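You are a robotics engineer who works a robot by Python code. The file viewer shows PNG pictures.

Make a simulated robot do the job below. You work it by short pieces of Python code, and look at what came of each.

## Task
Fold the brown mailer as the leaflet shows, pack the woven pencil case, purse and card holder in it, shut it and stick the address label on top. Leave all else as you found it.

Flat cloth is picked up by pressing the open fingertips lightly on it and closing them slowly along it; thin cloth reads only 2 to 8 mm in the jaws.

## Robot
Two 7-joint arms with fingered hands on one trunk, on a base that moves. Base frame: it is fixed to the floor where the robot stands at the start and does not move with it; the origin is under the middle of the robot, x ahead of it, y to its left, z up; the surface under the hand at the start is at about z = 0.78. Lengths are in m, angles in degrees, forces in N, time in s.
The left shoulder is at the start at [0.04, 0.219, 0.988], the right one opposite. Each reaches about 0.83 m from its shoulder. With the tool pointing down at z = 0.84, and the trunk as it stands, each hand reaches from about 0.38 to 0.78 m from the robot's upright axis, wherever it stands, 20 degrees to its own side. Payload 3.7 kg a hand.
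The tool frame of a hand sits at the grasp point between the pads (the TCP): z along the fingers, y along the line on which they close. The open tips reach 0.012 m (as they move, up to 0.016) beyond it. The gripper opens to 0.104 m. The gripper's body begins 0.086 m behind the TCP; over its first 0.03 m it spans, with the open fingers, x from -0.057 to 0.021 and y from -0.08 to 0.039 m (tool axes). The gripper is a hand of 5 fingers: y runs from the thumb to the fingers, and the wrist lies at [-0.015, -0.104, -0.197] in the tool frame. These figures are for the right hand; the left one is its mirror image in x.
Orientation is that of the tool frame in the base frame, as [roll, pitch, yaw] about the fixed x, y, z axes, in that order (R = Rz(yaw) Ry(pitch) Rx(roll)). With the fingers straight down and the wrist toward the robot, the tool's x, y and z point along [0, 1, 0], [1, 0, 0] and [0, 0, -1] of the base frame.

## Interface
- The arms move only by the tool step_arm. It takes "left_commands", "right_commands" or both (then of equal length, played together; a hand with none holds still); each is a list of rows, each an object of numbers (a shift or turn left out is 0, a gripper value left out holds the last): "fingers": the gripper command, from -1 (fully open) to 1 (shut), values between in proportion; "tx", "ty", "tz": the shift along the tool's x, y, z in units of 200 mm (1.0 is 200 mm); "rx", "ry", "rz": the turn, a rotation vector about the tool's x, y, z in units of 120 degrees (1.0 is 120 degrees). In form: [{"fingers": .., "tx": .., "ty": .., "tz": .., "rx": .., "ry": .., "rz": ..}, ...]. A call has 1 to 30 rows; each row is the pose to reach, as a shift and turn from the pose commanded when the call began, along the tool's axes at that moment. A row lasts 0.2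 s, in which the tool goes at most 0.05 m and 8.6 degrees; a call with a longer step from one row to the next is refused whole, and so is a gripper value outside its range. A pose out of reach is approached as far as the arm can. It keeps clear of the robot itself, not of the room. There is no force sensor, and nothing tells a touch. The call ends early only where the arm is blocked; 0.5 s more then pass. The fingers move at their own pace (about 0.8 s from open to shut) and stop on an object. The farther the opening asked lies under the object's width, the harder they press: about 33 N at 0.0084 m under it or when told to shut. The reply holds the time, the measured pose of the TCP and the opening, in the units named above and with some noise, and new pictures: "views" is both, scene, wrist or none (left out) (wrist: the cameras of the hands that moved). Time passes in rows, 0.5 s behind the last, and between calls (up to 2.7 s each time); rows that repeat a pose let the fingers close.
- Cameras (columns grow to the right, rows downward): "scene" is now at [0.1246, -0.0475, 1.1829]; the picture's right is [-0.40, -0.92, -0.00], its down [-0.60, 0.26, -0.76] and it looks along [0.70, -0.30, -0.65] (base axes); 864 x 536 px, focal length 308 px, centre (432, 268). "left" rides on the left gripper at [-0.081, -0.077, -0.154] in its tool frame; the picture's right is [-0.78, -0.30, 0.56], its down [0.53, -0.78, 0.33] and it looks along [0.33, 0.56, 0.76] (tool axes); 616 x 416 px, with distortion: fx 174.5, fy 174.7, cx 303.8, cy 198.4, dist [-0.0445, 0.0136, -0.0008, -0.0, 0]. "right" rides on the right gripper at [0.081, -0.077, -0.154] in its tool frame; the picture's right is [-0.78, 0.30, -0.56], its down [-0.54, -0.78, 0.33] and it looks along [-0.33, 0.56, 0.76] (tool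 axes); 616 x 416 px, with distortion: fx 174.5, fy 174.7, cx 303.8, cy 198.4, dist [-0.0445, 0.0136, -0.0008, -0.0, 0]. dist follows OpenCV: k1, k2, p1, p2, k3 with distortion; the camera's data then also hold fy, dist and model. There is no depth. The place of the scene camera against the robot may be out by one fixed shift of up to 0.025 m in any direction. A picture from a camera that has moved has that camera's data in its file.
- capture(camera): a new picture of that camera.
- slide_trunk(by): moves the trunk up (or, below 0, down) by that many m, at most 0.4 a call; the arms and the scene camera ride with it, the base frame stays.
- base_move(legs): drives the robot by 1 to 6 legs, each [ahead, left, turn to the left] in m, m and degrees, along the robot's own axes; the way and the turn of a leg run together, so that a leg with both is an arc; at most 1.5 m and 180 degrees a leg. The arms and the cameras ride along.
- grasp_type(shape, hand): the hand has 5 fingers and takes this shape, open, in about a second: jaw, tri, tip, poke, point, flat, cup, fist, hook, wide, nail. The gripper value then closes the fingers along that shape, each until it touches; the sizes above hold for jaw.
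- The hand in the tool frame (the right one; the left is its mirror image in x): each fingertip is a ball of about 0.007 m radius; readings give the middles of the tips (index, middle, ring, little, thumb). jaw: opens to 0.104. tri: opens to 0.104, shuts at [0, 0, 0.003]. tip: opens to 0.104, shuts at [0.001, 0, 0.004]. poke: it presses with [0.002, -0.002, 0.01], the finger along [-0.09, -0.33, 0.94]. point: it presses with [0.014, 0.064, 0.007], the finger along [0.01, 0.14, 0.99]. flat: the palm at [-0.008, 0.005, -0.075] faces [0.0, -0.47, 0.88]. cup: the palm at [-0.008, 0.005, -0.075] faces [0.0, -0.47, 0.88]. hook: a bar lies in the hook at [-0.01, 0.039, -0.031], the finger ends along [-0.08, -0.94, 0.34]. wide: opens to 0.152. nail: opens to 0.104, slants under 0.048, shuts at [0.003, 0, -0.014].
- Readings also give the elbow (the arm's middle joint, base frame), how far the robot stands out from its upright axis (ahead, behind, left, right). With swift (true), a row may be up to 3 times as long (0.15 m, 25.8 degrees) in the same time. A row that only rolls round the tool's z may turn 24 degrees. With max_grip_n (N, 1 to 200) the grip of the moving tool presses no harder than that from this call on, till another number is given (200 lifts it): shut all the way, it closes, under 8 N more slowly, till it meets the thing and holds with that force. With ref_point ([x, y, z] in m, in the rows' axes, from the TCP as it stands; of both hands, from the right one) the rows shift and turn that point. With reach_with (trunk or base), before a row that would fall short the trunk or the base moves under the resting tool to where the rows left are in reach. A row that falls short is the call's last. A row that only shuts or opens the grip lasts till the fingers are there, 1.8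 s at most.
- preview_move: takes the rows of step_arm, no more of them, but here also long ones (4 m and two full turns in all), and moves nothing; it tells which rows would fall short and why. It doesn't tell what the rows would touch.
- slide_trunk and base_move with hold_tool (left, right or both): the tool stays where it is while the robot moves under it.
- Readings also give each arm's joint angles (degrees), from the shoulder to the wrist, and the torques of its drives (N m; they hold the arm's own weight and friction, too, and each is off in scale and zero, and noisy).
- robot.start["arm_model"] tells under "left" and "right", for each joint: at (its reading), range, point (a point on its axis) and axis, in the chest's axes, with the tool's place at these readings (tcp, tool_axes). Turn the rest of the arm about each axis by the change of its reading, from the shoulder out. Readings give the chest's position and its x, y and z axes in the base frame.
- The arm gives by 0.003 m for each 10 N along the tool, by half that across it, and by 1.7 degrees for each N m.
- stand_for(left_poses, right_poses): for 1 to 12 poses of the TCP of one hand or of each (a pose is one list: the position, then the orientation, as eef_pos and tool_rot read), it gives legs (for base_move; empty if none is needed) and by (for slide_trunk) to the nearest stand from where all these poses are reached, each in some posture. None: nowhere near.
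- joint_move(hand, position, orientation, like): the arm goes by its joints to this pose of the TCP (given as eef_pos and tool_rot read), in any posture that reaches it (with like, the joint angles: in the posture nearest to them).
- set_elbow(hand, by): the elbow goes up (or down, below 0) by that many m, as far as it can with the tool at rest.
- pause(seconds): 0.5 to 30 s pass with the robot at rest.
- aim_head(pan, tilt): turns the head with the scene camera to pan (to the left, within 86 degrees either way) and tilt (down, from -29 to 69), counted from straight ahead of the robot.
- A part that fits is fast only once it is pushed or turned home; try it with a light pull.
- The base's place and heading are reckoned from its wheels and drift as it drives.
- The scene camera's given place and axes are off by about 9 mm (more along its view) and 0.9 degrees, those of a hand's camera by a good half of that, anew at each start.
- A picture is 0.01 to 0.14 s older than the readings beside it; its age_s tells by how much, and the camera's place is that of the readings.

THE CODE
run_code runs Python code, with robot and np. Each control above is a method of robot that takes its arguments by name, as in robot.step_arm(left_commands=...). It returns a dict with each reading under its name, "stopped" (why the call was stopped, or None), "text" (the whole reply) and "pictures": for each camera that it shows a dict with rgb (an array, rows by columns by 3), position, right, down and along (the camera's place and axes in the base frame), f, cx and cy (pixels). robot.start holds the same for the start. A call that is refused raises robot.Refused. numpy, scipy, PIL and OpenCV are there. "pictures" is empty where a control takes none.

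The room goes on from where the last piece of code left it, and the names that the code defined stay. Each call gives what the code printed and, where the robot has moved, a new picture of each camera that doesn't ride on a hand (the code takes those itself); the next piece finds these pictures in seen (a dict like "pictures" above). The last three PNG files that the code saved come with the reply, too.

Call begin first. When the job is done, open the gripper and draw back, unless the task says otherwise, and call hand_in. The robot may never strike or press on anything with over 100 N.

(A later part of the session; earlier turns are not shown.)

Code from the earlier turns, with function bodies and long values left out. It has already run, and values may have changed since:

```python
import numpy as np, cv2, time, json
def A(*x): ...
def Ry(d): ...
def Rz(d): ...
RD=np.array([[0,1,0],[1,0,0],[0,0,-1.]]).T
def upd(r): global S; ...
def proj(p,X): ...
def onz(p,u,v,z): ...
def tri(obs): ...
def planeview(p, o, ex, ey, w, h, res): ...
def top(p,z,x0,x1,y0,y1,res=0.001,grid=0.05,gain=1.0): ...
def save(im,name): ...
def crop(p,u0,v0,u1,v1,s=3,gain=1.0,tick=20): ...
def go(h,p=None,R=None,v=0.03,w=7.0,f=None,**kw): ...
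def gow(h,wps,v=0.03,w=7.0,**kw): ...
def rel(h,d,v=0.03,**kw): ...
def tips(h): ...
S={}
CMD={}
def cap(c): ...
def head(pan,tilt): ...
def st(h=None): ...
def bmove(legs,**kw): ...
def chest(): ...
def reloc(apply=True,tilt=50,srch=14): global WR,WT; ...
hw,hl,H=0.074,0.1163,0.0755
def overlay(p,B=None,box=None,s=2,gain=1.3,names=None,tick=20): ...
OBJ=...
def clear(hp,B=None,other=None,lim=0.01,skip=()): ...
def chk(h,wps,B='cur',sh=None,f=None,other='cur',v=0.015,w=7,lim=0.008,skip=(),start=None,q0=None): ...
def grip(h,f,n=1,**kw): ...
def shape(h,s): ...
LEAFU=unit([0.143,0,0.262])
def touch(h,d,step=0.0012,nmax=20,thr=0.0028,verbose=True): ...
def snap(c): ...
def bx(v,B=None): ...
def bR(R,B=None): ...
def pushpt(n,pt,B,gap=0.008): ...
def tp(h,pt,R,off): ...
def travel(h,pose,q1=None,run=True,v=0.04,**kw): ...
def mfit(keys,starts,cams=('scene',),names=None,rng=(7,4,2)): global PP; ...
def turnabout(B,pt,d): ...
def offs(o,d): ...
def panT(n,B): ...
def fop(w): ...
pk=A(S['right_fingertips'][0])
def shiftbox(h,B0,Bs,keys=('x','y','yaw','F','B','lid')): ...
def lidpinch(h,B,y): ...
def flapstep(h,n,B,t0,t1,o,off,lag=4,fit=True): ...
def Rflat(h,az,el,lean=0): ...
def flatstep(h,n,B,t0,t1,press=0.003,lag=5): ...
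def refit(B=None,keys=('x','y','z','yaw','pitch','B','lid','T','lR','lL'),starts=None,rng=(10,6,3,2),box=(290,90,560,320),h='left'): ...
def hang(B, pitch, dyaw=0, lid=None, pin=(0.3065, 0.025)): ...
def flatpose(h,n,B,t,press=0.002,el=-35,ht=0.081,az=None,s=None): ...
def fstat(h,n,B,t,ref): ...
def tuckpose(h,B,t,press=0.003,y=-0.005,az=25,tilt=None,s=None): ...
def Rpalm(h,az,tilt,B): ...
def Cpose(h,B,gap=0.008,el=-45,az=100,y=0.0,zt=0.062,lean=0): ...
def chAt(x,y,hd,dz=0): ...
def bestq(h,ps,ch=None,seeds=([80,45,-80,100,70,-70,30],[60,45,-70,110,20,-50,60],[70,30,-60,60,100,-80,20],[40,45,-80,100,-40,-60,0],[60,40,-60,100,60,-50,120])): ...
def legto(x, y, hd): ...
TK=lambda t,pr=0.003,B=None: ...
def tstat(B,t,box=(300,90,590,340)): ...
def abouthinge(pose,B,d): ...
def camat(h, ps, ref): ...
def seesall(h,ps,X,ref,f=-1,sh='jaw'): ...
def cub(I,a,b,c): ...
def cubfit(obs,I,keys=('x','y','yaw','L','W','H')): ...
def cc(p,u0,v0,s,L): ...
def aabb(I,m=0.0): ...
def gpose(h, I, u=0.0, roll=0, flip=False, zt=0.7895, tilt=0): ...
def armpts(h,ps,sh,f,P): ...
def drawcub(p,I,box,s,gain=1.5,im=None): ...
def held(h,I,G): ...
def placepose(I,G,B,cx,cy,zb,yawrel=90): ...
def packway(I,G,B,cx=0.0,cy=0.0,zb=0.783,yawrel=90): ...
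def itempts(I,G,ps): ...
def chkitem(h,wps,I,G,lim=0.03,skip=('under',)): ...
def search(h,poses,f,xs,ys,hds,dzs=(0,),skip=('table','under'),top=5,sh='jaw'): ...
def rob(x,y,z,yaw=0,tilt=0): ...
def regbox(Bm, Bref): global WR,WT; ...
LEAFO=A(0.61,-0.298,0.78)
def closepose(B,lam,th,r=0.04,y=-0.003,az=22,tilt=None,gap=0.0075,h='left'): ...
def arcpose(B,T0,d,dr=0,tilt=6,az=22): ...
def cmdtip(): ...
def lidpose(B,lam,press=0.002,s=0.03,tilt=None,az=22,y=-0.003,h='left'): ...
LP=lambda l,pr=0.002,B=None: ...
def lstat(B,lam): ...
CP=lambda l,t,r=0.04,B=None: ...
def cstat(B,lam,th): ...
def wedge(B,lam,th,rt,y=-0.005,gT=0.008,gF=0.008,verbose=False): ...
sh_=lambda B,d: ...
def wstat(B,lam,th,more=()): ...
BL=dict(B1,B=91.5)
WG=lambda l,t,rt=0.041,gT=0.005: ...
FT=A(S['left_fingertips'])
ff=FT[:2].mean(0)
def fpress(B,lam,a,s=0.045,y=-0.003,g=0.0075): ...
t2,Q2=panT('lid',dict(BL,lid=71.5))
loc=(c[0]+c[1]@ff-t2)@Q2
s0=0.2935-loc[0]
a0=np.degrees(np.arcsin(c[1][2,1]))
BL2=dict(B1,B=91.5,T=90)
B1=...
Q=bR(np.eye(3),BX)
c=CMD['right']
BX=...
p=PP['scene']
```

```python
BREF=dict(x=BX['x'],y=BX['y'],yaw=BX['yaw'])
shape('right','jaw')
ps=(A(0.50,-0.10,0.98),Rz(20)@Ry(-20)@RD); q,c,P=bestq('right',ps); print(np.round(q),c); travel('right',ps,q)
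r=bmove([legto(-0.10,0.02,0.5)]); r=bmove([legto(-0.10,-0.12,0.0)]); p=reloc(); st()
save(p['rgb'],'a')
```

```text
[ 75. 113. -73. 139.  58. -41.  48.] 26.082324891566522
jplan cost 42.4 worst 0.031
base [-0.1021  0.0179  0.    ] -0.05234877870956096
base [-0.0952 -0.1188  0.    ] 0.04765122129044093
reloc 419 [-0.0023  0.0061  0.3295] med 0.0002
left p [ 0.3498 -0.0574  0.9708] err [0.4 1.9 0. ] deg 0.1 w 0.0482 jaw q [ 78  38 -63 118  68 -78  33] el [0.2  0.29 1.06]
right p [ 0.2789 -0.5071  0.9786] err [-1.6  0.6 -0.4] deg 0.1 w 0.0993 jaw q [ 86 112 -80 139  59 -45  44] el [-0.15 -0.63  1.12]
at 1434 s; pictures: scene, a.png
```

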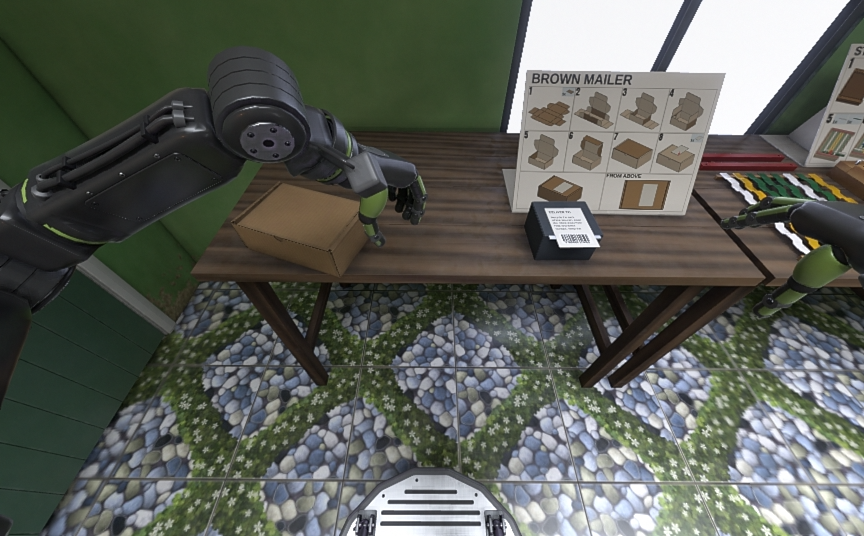

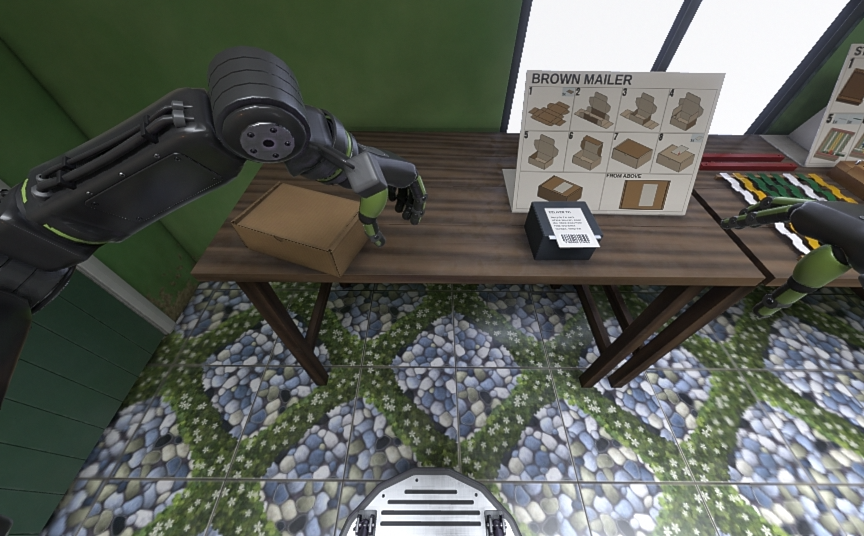

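```python
LV=[PP.setdefault('s0',snap('scene'))]; del PP['s0']
for pos,yaw,tilt in (((0.50,-0.47,0.97),0,-25),((0.46,-0.36,0.93),10,0)):
    ps=(A(pos),Rz(yaw)@Ry(tilt)@RD); q,c,P=bestq('right',ps); print(np.round(q),c,clear(armpts('right',ps,'jaw',-1,P),BX,None,0.05,skip=('under',)))
    travel('right',ps,q); LV.append(snap('right'))
p=LV[1]; im=planeview(p,LEAFO+LEAFU*0.30,[0,-1,0],-LEAFU,0.44,0.30,0.0004); save(im,'a')
save(cv2.resize(LV[1]['rgb'],None,fx=2,fy=2,interpolation=cv2.INTER_CUBIC),'b'); save(cv2.resize(LV[2]['rgb'],None,fx=2,fy=2,interpolation=cv2.INTER_CUBIC),'c')
```

```text
[ 72.  70. -68. 103.  45. -46.  47.] 0.7336602854689126 {}
jplan cost 32.2 worst 0.045
[ 81.  56. -75. 101.  65. -68.  37.] 0.045704231419928694 {}
jplan cost 0.1 worst 0.017
at 1441 s; pictures: scene, a.png, b.png, c.png
```

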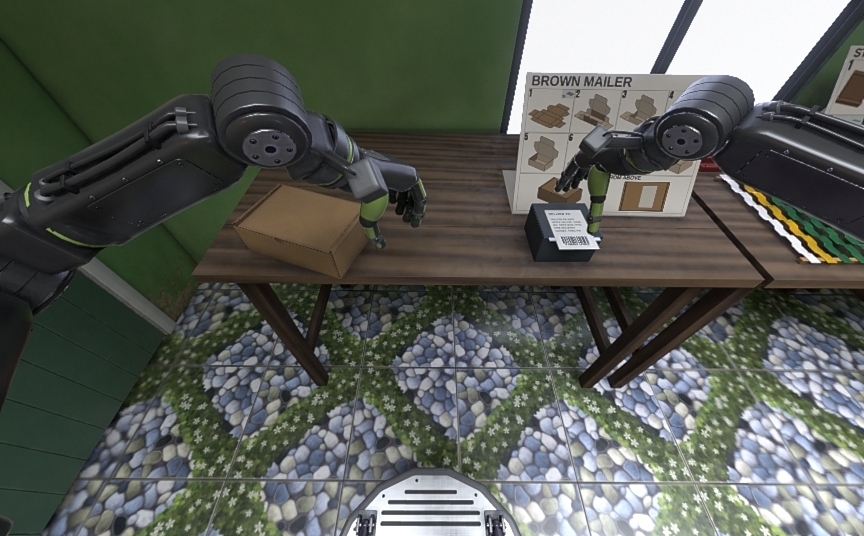

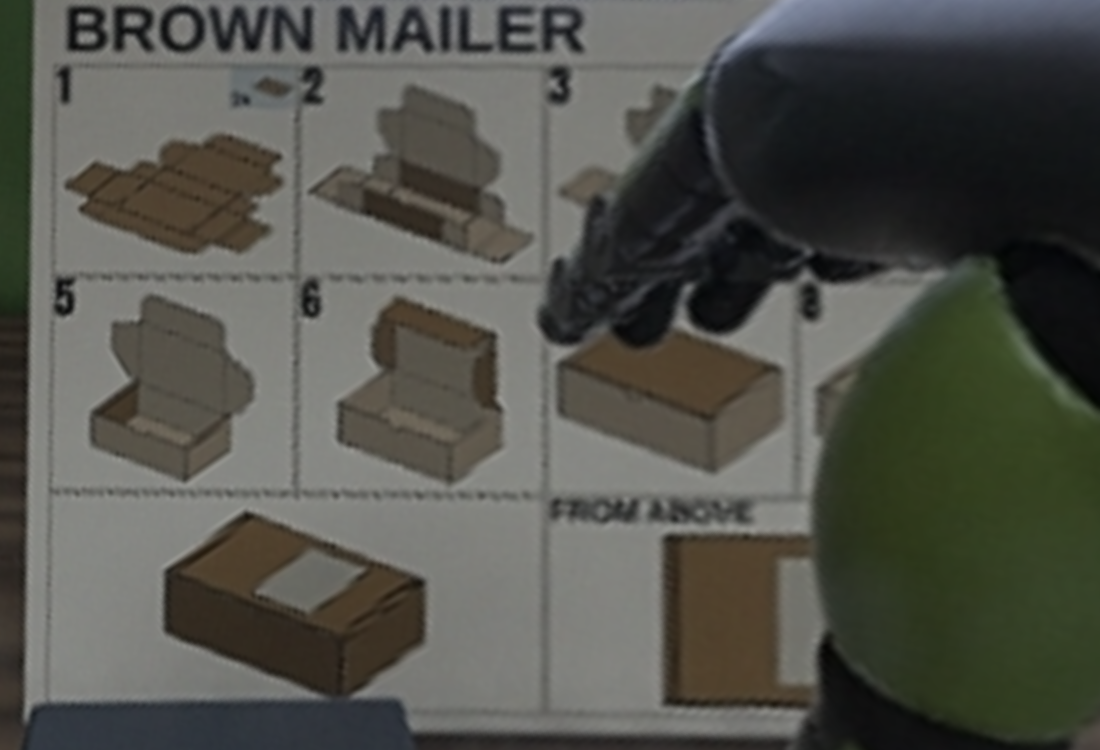

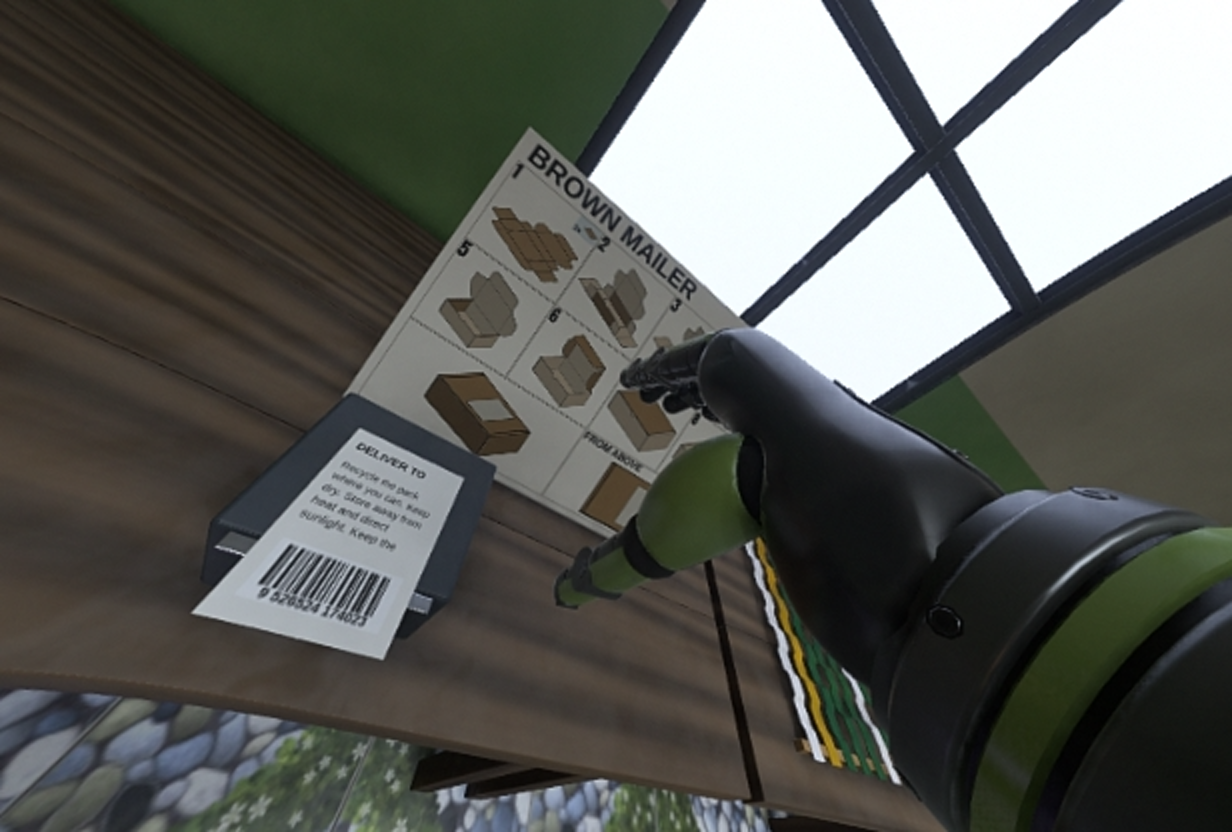

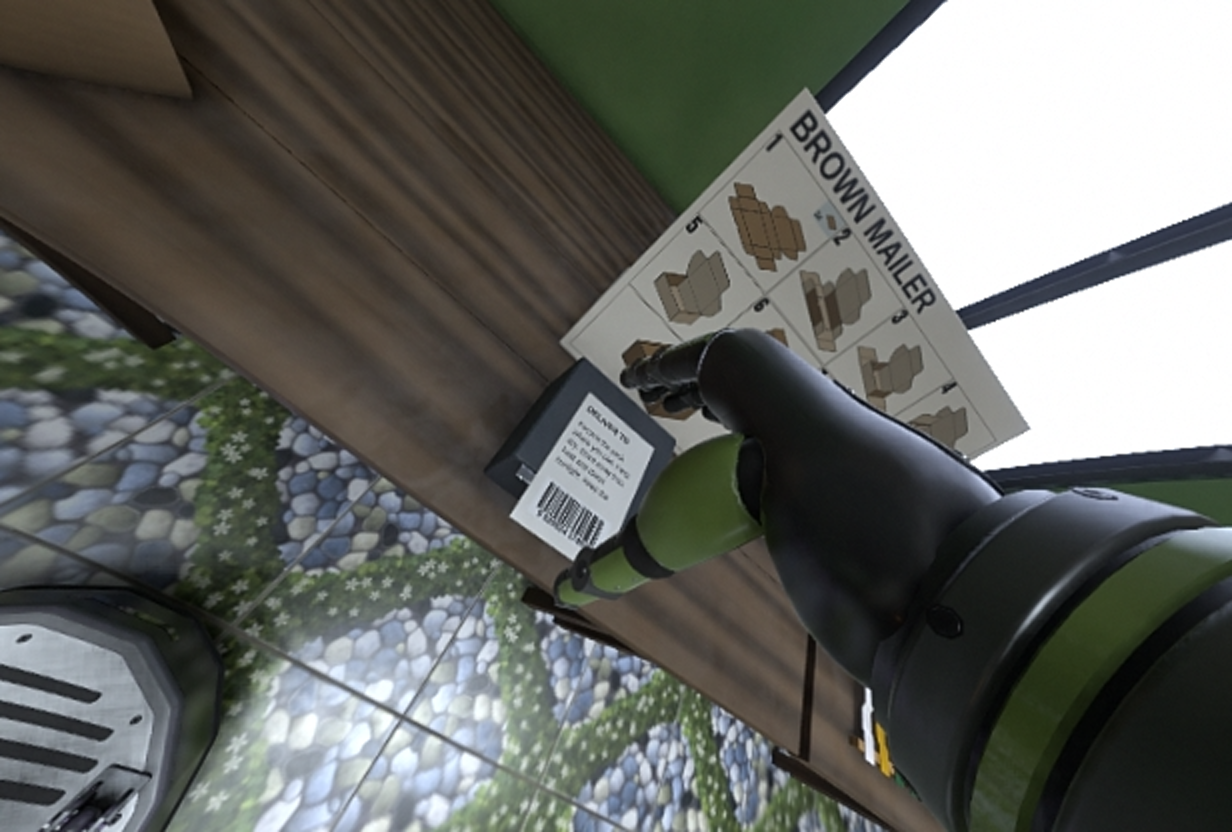

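```python
h2=lambda x,y:(x/2-0.25,y/2-0.25)
def T3(*obs): X,e=tri(obs); print(np.round(X,4),e); return X
a,b=LV[1],LV[2]
BLc=T3((a,*h2(359,429)),(b,*h2(588,393))); BRc=T3((a,*h2(464,476)),(b,*h2(653,447))); FLc=T3((a,*h2(192,612)),(b,*h2(510,515)))
print('disp'); T3((a,*h2(350,392)),(b,*h2(582,358))); T3((a,*h2(210,522)),(b,*h2(484,469))); T3((a,*h2(216,546)),(b,*h2(516,474)))
print('FR',onz(a,*h2(383,660),FLc[2]),'bar R',onz(a,*h2(430,612),FLc[2]-0.002))
save(np.hstack([top(a,FLc[2],0.38,0.58,-0.44,-0.27,0.0003,0.02,1.3),top(LV[0],FLc[2],0.38,0.58,-0.44,-0.27,0.0003,0.02,1.0)]),'a')
save(planeview(LV[0],LEAFO+LEAFU*0.22+A(0,-0.2,0),[0,-1,0],-LEAFU,0.24,0.22,0.00025),'b')
```

```text
[ 0.5425 -0.3487  0.8523] [array([-0.4,  0.5]), array([ 0.4, -0.4])]
[ 0.5456 -0.4246  0.8536] [array([-0.4,  0.6]), array([ 0.4, -0.4])]
[ 0.428  -0.3511  0.8538] [array([-0.7,  0.7]), array([ 0.3, -0.3])]
disp
[ 0.5671 -0.3272  0.8516] [array([-0.6,  0.7]), array([ 0.5, -0.5])]
[ 0.4551 -0.3245  0.8401] [array([-13.9,   9.5]), array([ 6.4, -4.8])]
[ 0.4517 -0.339   0.8531] [array([-0.9,  0.9]), array([ 0.4, -0.5])]
FR [ 0.4296 -0.4277  0.8538] bar R [ 0.456  -0.4403  0.8518]
at 1441 s; pictures: a.png, b.png
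```

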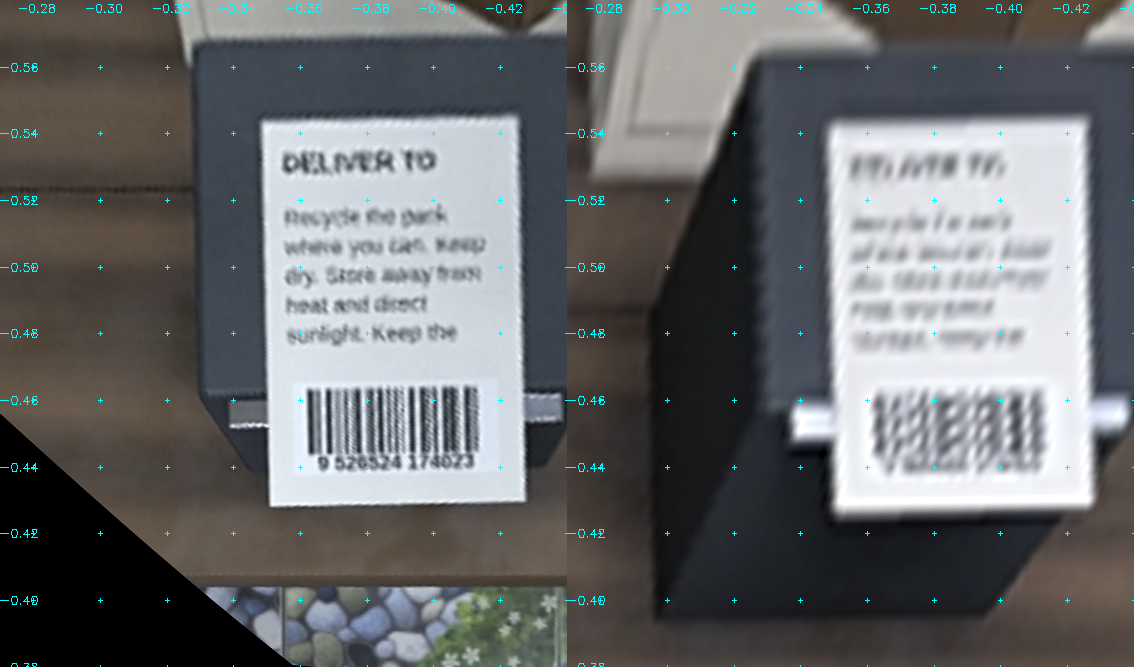

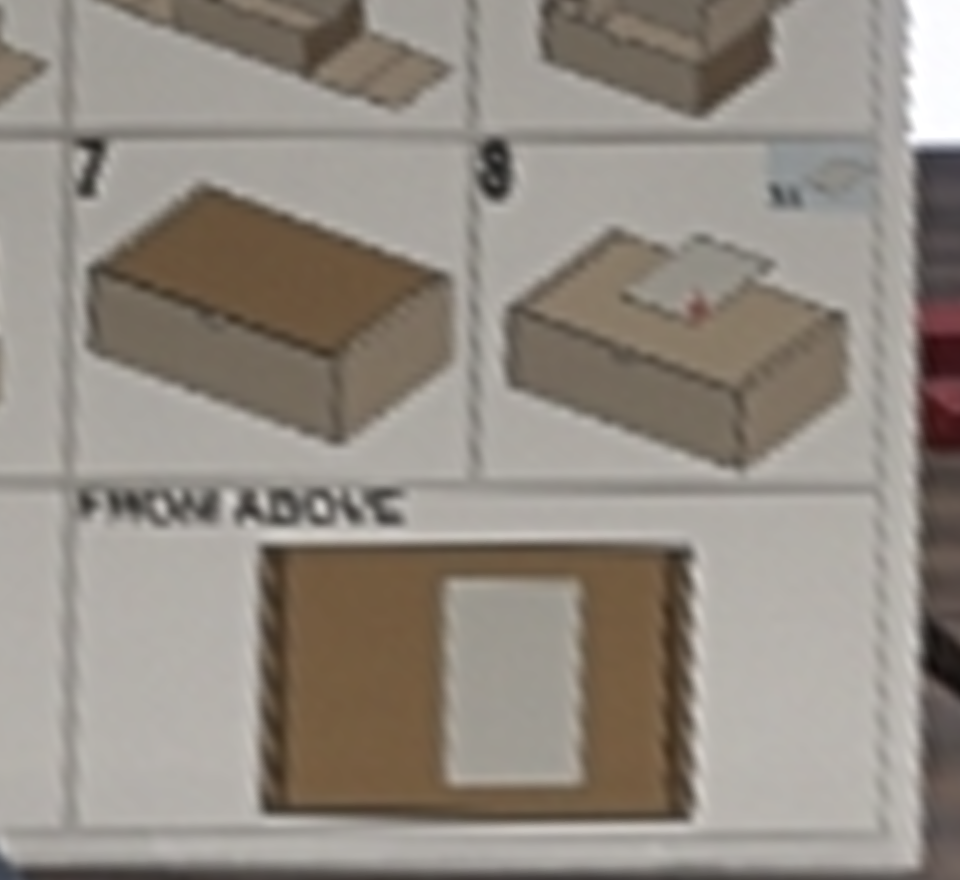

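```python
LAB=dict(x=0.4865,y=-0.388,z=0.8535,yaw=1.4,L=0.115,W=0.0765,H=0.0002)
OBJ['disp']=([0.461,-0.449,0.78],[0.568,-0.328,0.852]); OBJ['bar']=([0.452,-0.44,0.846],[0.462,-0.338,0.853]); DISP0=cap('scene')
rel('right',[-0.08,0,0.04])
head(15,50); BX=refit(BX,keys=('x','y','yaw'),rng=(8,5,3,2),box=(290,150,520,350))
shape('left','poke'); grip('left',1,2); print(S['left_fingertips'],pk)
def pokeR(B,tilt,yaw=0): return Rz(B['yaw']+yaw)@Ry(tilt)@RD
R=Rz(-20)@Ry(-55)@RD; P0=bx([-hw-0.022,-0.098,0.815]); ps=tp('left',P0,R,pk); up=offs(ps,(-0.02,0,0.05))
q,c,P=bestq('left',ps); print(np.round(q),c,clear(armpts('left',ps,'poke',1,P),BX,None,0.03,skip=('under',)))
travel('left',up,bestq('left',up,seeds=(q,))[0]); go('left',*ps,v=0.015)
go('left',*tp('left',P0+Rz(-12)@A(0.045,0,0),R,pk),v=0.006)
B1=refit(BX,keys=('x','y','yaw'),starts=[turnabout(BX,[0,yy,0],d) for d in(6,10,14) for yy in(0.03,0.07)],rng=(8,5,3,2),box=(290,150,520,350))
```

```text
mfit {'x': 0.5172, 'y': 0.1579, 'yaw': -19.5} scores [0.69]
[[-0.0024, 0.0005, 0.0029], [0.0083, -0.0033, -0.0476], [0.0247, -0.0069, -0.0547], [0.0377, -0.0095, -0.0617], [-0.0066, -0.0029, -0.0407]] [0.0026 0.0011 0.0027]
[ 11.  60. -50. 112. -78. -31. 129.] 2.7210730950904294 {'F': ('f0', 12), 'lid': ('f1', 25), 'T': ('f0', 15), 'eFR': ('f0', 18), 'sR': ('f0', 19), 'iR': ('f0', 20)}
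jplan cost 2.1 worst 0.002
mfit {'x': 0.5369, 'y': 0.1532, 'yaw': -11.7} scores [0.67, 0.67, 0.67, 0.67]
at 1454 s; pictures: scene, a.png
```

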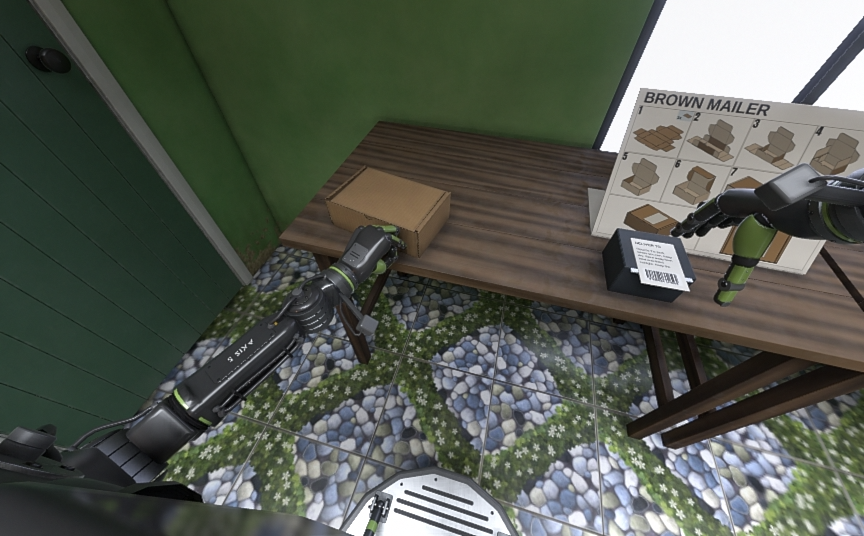

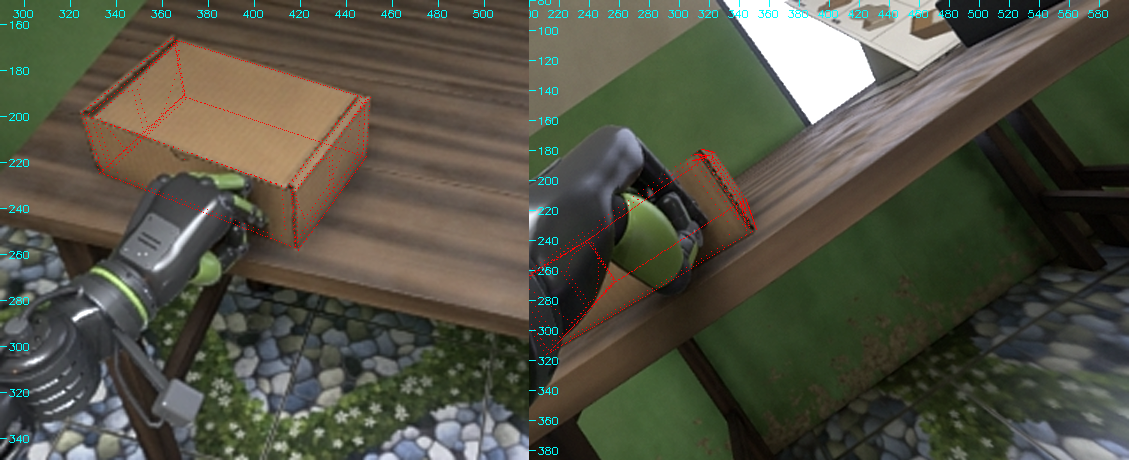

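```python
BX=B1; print((tips('left')[0]-bx([0,0,0]))@bR(np.eye(3)))
R=Rz(-8)@Ry(-55)@RD; P0=bx([-hw-0.016,-0.103,0.815])
gow('left',[offs(CMD['left'],(-0.012,0,0)),tp('left',P0,R,pk)],v=0.01)
go('left',*tp('left',P0+Rz(5)@A(0.035,0,0),R,pk),v=0.006)
rel('left',[-0.04,0,0.01],v=0.015); rel('left',[0,0.02,0.13])
B1=refit(BX,keys=('x','y','yaw','B','lid','F'),starts=[turnabout(BX,[0,yy,0],d) for d in(5,8,11) for yy in(0.05,0.12)],rng=(8,5,3,2),box=(290,150,520,350)); BX=B1; st('left')
```

```text
[-0.085  -0.0837  0.8121]
mfit {'x': 0.5515, 'y': 0.1514, 'yaw': -3.8, 'B': 88.3, 'lid': 93.2, 'F': 90.8} scores [0.73, 0.73, 0.73, 0.73]
left p [0.419  0.1012 0.9529] err [-1.3  4.7 -2.7] deg 0.3 w 0.0 poke q [ 11  50 -26 130 -20 -41  66] el [-0.    0.34  0.91]
at 1460 s; pictures: scene, a.png
```

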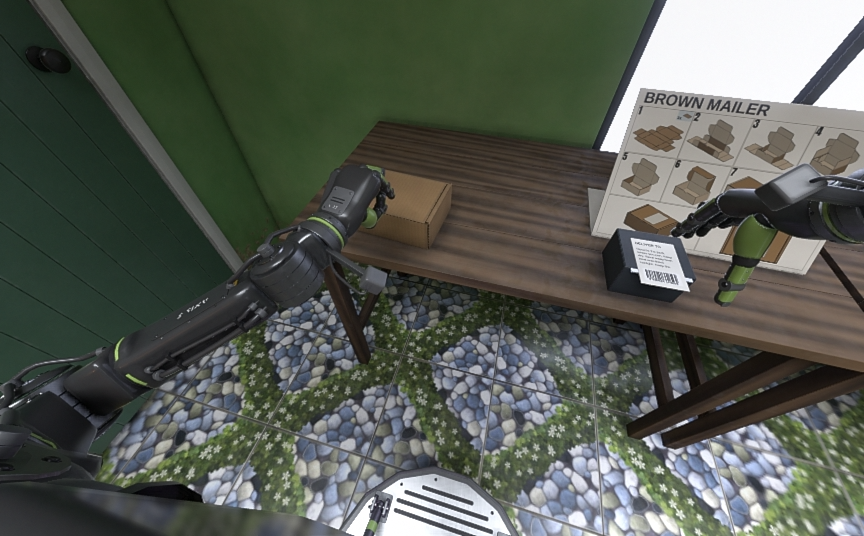

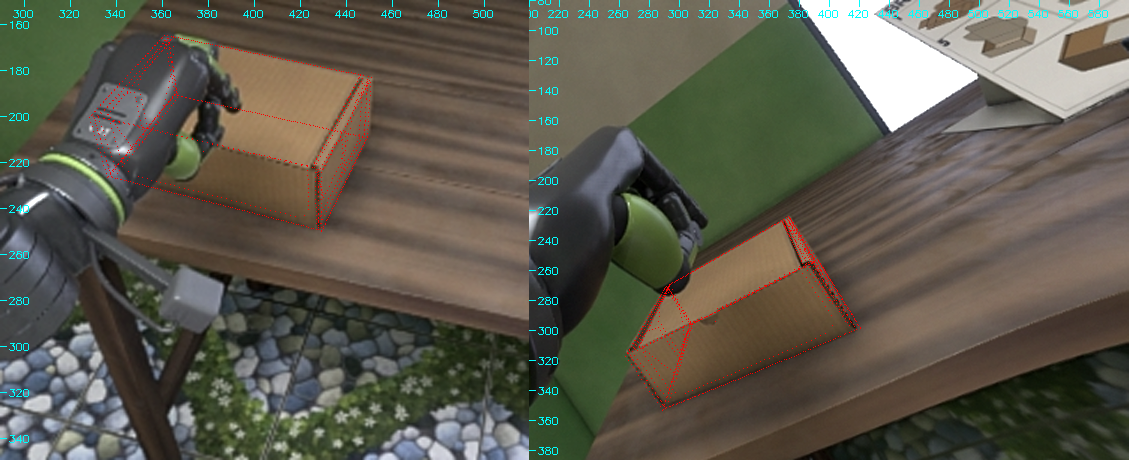

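```python
BX=dict(BX,B=90,lid=91.4,F=90); BREF=dict(x=BX['x'],y=BX['y'],yaw=BX['yaw'])
def labpinch(L,phi=7,u=0.0105,dz=0.0005,dy=0.003):
    R=Rz(L['yaw'])@Ry(-(90-phi))@RD@Rz(-7.5); c=A(L['x'],L['y'],L['z']+dz)+Rz(L['yaw'])@A(-L['L']/2+u,dy,0)
    return (c-R@A(0,-0.0003,0.0033),R)
ps=labpinch(LAB)
for b in((-0.095,-0.113,0,0),(-0.095,-0.113,0,-0.1),(-0.14,-0.113,0,-0.1),(-0.095,-0.2,0,-0.1)):
    ch=chAt(*b); q,c,P=bestq('right',ps,ch,seeds=([30,30,-60,110,-30,-40,70],[10,20,-30,100,-10,-30,40],[40,45,-80,100,-40,-60,0],[20,45,-80,100,-110,-70,-50],[20,40,-70,100,-60,-50,120])); print(b,np.round(q).astype(int),int(c),np.round(P[3],2),np.round(P[5],2),clear(armpts('right',ps,'jaw',fop(0.024),P),None,None,0.04))
print(S['trunk travel left (down, up)'],chest()[0])
```

```text
(-0.095, -0.113, 0, 0) [ 29  55 -74  94 -94 -71 138] 0 [ 0.04 -0.58  0.94] [ 0.23 -0.42  0.78] {'table': ('f4', 38), 'disp': ('f4', 17), 'bar': ('f4', 11)}
(-0.095, -0.113, 0, -0.1) [ 32  65 -67 111 -84 -63 128] 0 [ 0.03 -0.61  0.89] [ 0.23 -0.42  0.78] {'table': ('f4', 38), 'disp': ('f4', 17), 'bar': ('f4', 11)}
(-0.14, -0.113, 0, -0.1) [ 37  59 -66 102 -84 -58 131] 0 [ 0.01 -0.59  0.87] [ 0.23 -0.42  0.78] {'table': ('f4', 38), 'disp': ('f4', 17), 'bar': ('f4', 11)}
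(-0.095, -0.2, 0, -0.1) [ 31  52 -65 114 -81 -62 111] 0 [ 0.06 -0.65  0.83] [ 0.23 -0.42  0.78] {'table': ('f4', 38), 'disp': ('f4', 17), 'bar': ('f4', 11)}
[-0.347, 0.125] [-0.0982 -0.1114  1.1083]
at 1460 s; pictures: none, as the robot has not moved
```

```python
print(LAB); print(BX)
st()
print(labpinch(LAB,phi=7,u=0.0105,dz=0.0005,dy=0.003))
```

```text
{'x': 0.4865, 'y': -0.388, 'z': 0.8535, 'yaw': 1.4, 'L': 0.115, 'W': 0.0765, 'H': 0.0002}
{'x': 0.5514927704750412, 'y': 0.15135653322838918, 'yaw': -3.7508531234918547, 'F': 90, 'z': 0.7812, 'pitch': 0, 'eFL': 90, 'eFR': 90, 'B': 90, 'lid': 91.4, 'eBR': 90, 'eBL': 90, 'sL': 90, 'uL': 90, 'pL': 0, 'iL': 0, 'sR': 90, 'uR': 90, 'roll': 0, 'T': 90, 'lL': 90, 'lR': 90}
left p [0.419  0.1012 0.9529] err [-1.3  4.7 -2.7] deg 0.3 w 0.0 poke q [ 11  50 -26 130 -20 -41  66] el [-0.    0.34  0.91]
right p [ 0.3778 -0.3597  0.9675] err [-2.2  0.3 -2.5] deg 0.3 w 0.0993 jaw q [ 89  66 -77 119  70 -73  45] el [ 0.09 -0.61  1.11]
(array([ 0.4362, -0.3862,  0.8547]), array([[-0.0401,  0.1176,  0.9922],
       [ 0.9908,  0.1334,  0.0243],
       [-0.1296,  0.9841, -0.1219]]))
at 1460 s; pictures: none, as the robot has not moved
```

```python
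r=head(-20,45)
p=snap('scene'); save(p['rgb'],'a.png')
pr=snap('right'); save(pr['rgb'],'b.png')
```

```text
at 1461 s; pictures: scene, a.png.png, b.png.png
```

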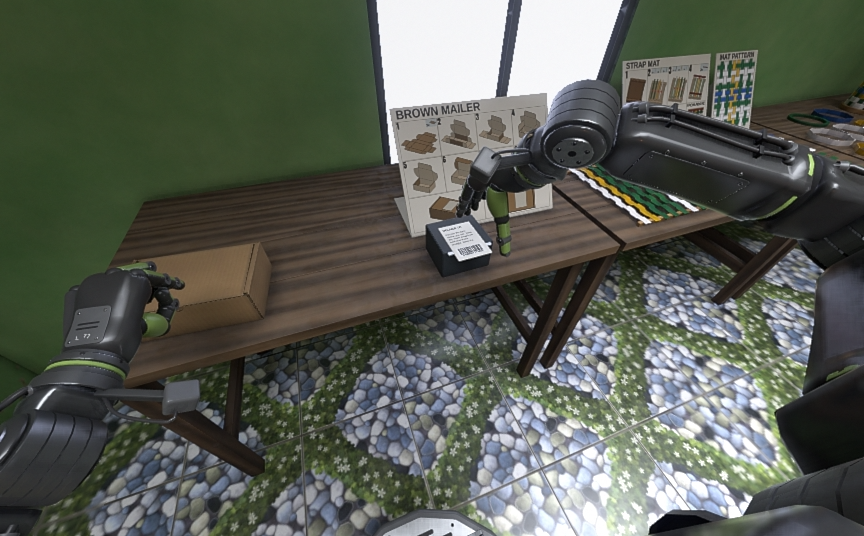

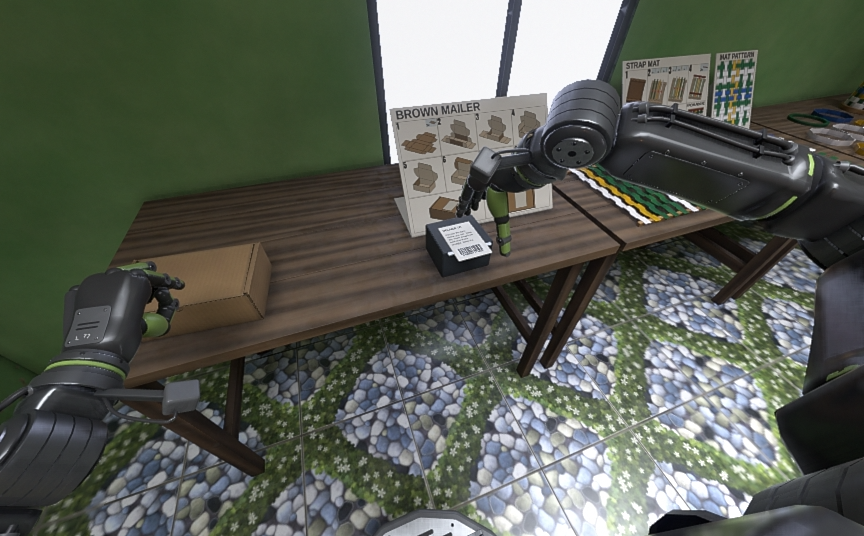

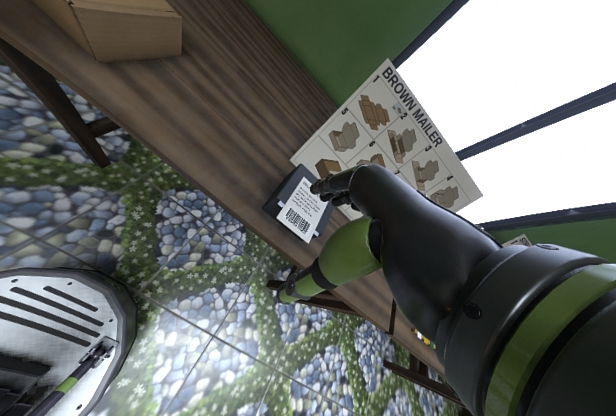

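```python
PL=labpinch(LAB)
pre=(PL[0]+A(-0.07,0,0.0),PL[1])
sd=([20,40,-70,100,-60,-50,120],[29,55,-74,94,-94,-71,138],[30,50,-60,110,-80,-60,130])
q,c,P=bestq('right',pre,seeds=sd); print(q.round(),c)
q2,c,P=bestq('right',PL,seeds=sd); print(q2.round(),c)
print(OBJ.keys() if isinstance(OBJ,dict) else OBJ)
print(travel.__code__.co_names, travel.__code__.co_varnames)
print(travel('right',pre,q1=q,run=False))
print([ (j['range']) for j in robot.start['arm_model']['right']['joints']] if 'joints' in robot.start['arm_model']['right'] else robot.start['arm_model']['right'].keys())
```

```text
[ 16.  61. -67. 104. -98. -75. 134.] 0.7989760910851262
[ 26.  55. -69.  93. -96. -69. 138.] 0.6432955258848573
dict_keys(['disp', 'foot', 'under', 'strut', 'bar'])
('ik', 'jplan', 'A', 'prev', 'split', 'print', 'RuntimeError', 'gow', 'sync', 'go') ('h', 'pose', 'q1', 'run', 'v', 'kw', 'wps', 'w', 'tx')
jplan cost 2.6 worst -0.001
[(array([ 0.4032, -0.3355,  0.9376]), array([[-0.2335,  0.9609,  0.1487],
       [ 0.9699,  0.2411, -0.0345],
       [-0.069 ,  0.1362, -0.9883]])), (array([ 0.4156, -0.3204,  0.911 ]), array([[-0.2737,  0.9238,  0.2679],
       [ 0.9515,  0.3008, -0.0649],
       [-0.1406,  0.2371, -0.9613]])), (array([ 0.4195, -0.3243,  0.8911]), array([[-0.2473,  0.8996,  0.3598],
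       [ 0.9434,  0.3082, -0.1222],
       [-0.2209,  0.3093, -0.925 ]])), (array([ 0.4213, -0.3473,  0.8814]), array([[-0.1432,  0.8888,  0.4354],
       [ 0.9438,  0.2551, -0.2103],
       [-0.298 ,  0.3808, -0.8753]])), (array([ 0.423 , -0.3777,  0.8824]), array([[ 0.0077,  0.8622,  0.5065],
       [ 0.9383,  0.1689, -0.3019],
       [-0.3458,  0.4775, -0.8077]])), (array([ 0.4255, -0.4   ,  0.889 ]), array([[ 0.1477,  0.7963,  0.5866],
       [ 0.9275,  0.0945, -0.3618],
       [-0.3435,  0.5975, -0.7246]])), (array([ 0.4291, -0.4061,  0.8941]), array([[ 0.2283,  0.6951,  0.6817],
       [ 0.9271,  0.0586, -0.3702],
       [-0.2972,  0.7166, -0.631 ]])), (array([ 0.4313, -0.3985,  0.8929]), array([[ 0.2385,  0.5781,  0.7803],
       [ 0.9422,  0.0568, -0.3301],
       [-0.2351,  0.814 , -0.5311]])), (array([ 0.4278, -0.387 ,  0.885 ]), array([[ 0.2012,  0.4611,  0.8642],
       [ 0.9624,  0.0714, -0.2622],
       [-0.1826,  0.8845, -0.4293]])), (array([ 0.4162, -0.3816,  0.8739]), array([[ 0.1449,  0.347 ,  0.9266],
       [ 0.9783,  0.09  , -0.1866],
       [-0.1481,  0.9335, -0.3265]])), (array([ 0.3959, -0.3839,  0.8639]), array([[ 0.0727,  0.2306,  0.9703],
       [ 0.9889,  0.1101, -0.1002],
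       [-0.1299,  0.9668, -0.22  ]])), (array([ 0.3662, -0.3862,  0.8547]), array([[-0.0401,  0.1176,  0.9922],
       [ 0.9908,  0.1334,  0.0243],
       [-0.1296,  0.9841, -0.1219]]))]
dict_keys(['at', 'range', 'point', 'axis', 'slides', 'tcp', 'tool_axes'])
at 1461 s; pictures: scene
```

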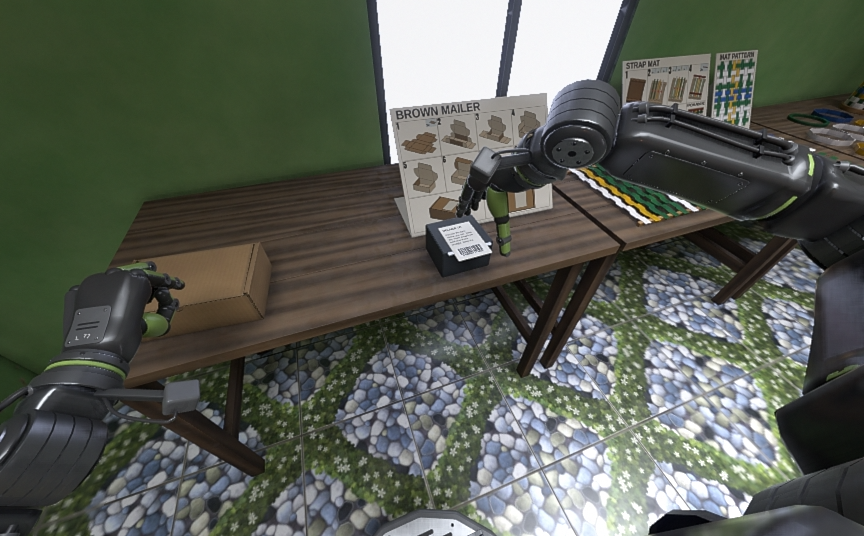

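```python
grip('right',fop(0.03),4)
pre2=(PL[0]+A(-0.08,0,0.08),PL[1])
q,c,P=bestq('right',pre2,seeds=sd); print(q.round(),c)
wps=travel('right',pre2,q1=q,run=False)
for w in wps: print(w[0].round(3))
print(chk('right',wps))
print(np.array(robot.start['arm_model']['right']['range']).round())
```

```text
[ 16.  71. -63. 121. -90. -72. 127.] 1.1711032756817645
jplan cost 2.2 worst 0.015
[ 0.4   -0.384  0.949]
[ 0.419 -0.41   0.934]
[ 0.434 -0.434  0.923]
[ 0.444 -0.454  0.917]
[ 0.449 -0.469  0.916]
[ 0.451 -0.477  0.917]
[ 0.448 -0.479  0.921]
[ 0.44  -0.473  0.926]
[ 0.428 -0.46   0.931]
[ 0.41  -0.441  0.935]
[ 0.386 -0.416  0.936]
[ 0.356 -0.386  0.935]
r [ 0.4   -0.384  0.949] m24  
r [ 0.419 -0.41   0.934] m24  
r [ 0.434 -0.434  0.923] m24  
r [ 0.444 -0.454  0.917] m24  
r [ 0.449 -0.469  0.916] m23  
r [ 0.451 -0.477  0.917] m23  
r [ 0.448 -0.479  0.921] m23  
r [ 0.44  -0.473  0.926] m23  
r [ 0.428 -0.46   0.931] m23  
r [ 0.41  -0.441  0.935] m23  
r [ 0.386 -0.416  0.936] m23  
r [ 0.356 -0.386  0.935] m23  
[ -3.4623  64.681  -38.6155 120.5238 -95.7374 -61.4625 127.1807]
[[ -66.  170.]
 [ -23.  147.]
 [-147.  147.]
 [   2.  144.]
 [-164.  164.]
 [-115.  115.]
 [-172.  172.]]
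at 1464 s; pictures: scene
```

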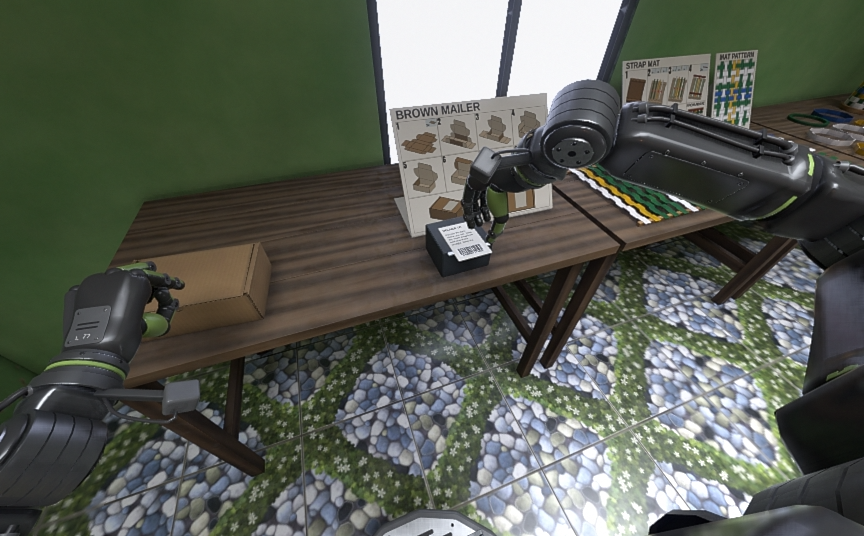

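```python
travel('right',pre2,q1=q)
st('right')
p=snap('scene'); pr=snap('right'); save(pr['rgb'],'b')
```

```text
jplan cost 2.2 worst 0.015
right p [ 0.3555 -0.3871  0.9341] err [-0.7 -0.9 -0.6] deg 0.5 w 0.0309 jaw q [  50   72 -102  120  -85  -84  127] el [ 0.03 -0.63  1.03]
at 1470 s; pictures: scene, b.png
```

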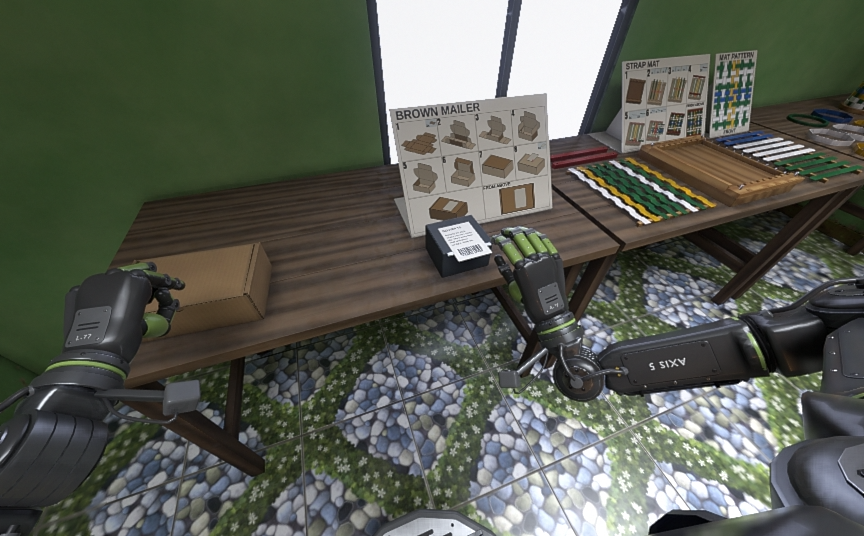

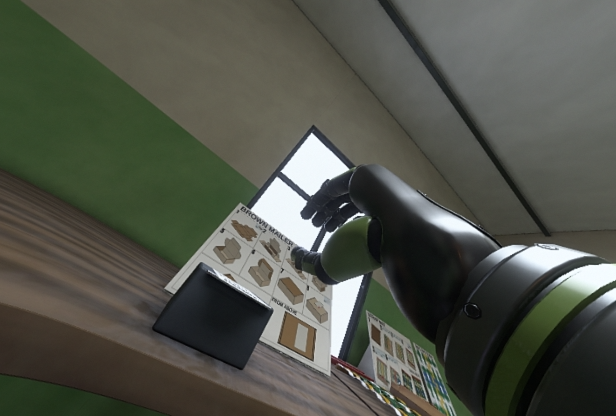

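```python
def labpts(L):
    R=L.get('R',Rz(L['yaw'])); c=A(L['x'],L['y'],L['z'])
    return [c+R@A(a*L['L']/2,b*L['W']/2,0) for a,b in [(-1,-1),(1,-1),(1,1),(-1,1)]]
import cv2
def drawpoly(p,polys,box,s=4,gain=1.0,pts=()):
    u0,v0,u1,v1=box
    im=cv2.resize(np.clip(p['rgb'][v0:v1,u0:u1].astype(float)*gain,0,255).astype(np.uint8),None,fx=s,fy=s,interpolation=cv2.INTER_CUBIC)
    im=np.ascontiguousarray(im)
    for P in polys:
        n=len(P)
        for i in range(n):
            seg=[np.array(proj(p,P[i]*(1-t)+P[(i+1)%n]*t)).ravel()[:2] for t in np.linspace(0,1,6)]
            seg=[((u-u0+0.5)*s-0.5,(v-v0+0.5)*s-0.5) for u,v in seg]
            cv2.polylines(im,[np.round(np.array(seg)*16).astype(np.int32)],False,(255,0,0),1,cv2.LINE_AA,4)
    for q in pts:
        u,v=np.array(proj(p,q)).ravel()[:2]; cv2.circle(im,(int((u-u0+0.5)*s),int((v-v0+0.5)*s)),3,(0,255,255),1)
    return im
save(crop(p,385,88,565,238,6),'a')
save(np.hstack([drawpoly(p,[labpts(LAB)],(410,200,560,320),4,pts=tips('right')),drawpoly(pr,[labpts(LAB)],(170,180,380,340),3,pts=tips('right'))]),'b')
```

```text
at 1470 s; pictures: a.png, b.png
```

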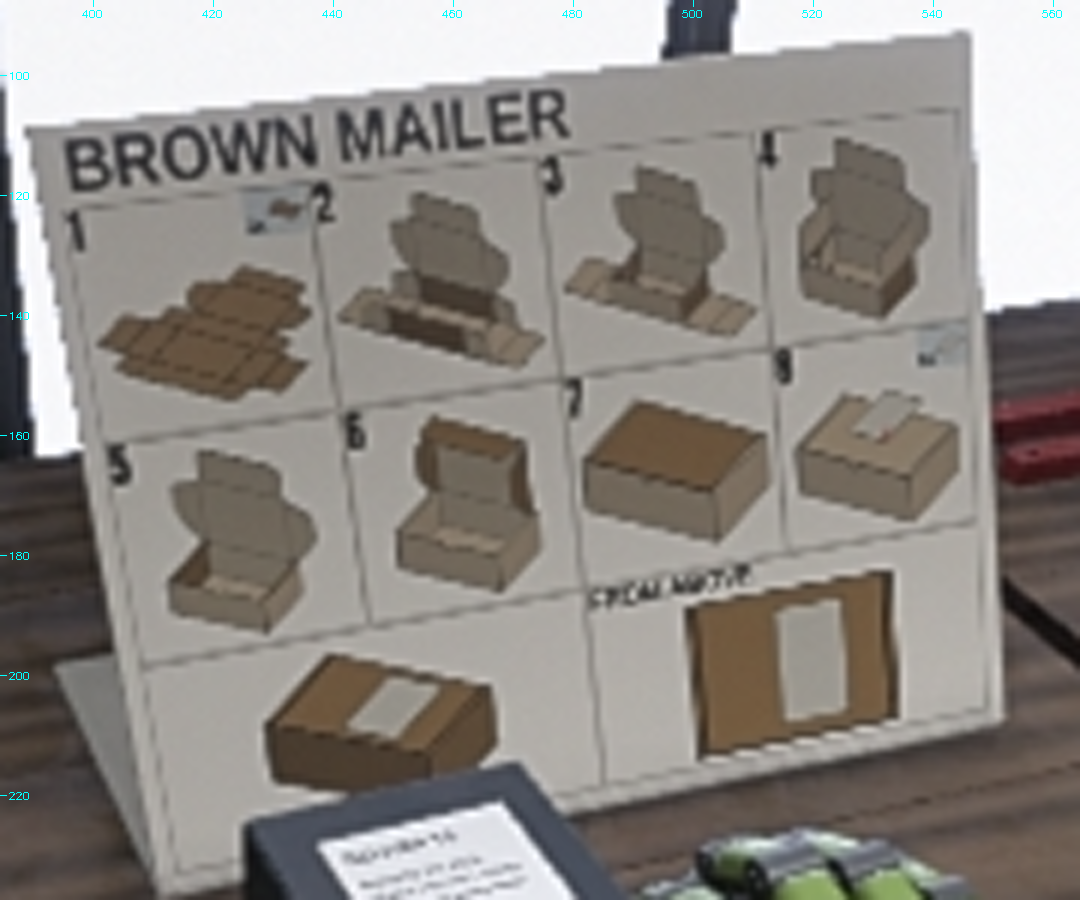

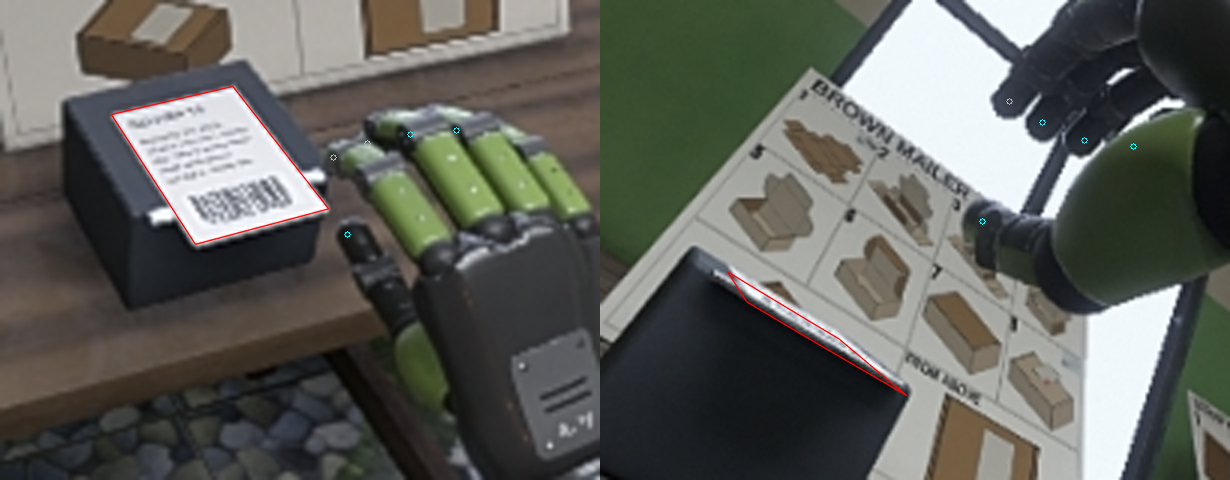

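```python
DISP1=snap('scene')
wps=[(PL[0]+A(-0.08,0,0.0),PL[1]),(PL[0]+A(-0.03,0,0.0),PL[1])]
print(chk('right',wps))
gow('right',wps,v=0.02)
st('right'); print(tips('right'))
def lablook(L=None):
    global p,pr
    L=L or LAB
    p=snap('scene'); pr=snap('right')
    save(np.hstack([drawpoly(p,[labpts(L)],(410,200,560,320),5,pts=tips('right')),drawpoly(pr,[labpts(L)],(220,160,370,280),5,pts=tips('right'))]),'b')
lablook()
```

```text
r [ 0.356 -0.386  0.855] m26  
r [ 0.406 -0.386  0.855] m35  
[ 18.318   56.3735 -63.5136  98.0363 -98.5658 -69.0956 136.5283]
right p [ 0.4058 -0.3878  0.8551] err [-0.4 -1.6  0.4] deg 0.4 w 0.0309 jaw q [  47   59 -103   99  -85  -86  136] el [ 0.07 -0.59  0.98]
[[ 0.4118 -0.3788  0.8752]
 [ 0.4127 -0.395   0.8776]
 [ 0.4088 -0.4124  0.881 ]
 [ 0.3986 -0.4271  0.8869]
 [ 0.4067 -0.3899  0.8321]]
at 1473 s; pictures: scene, b.png
```

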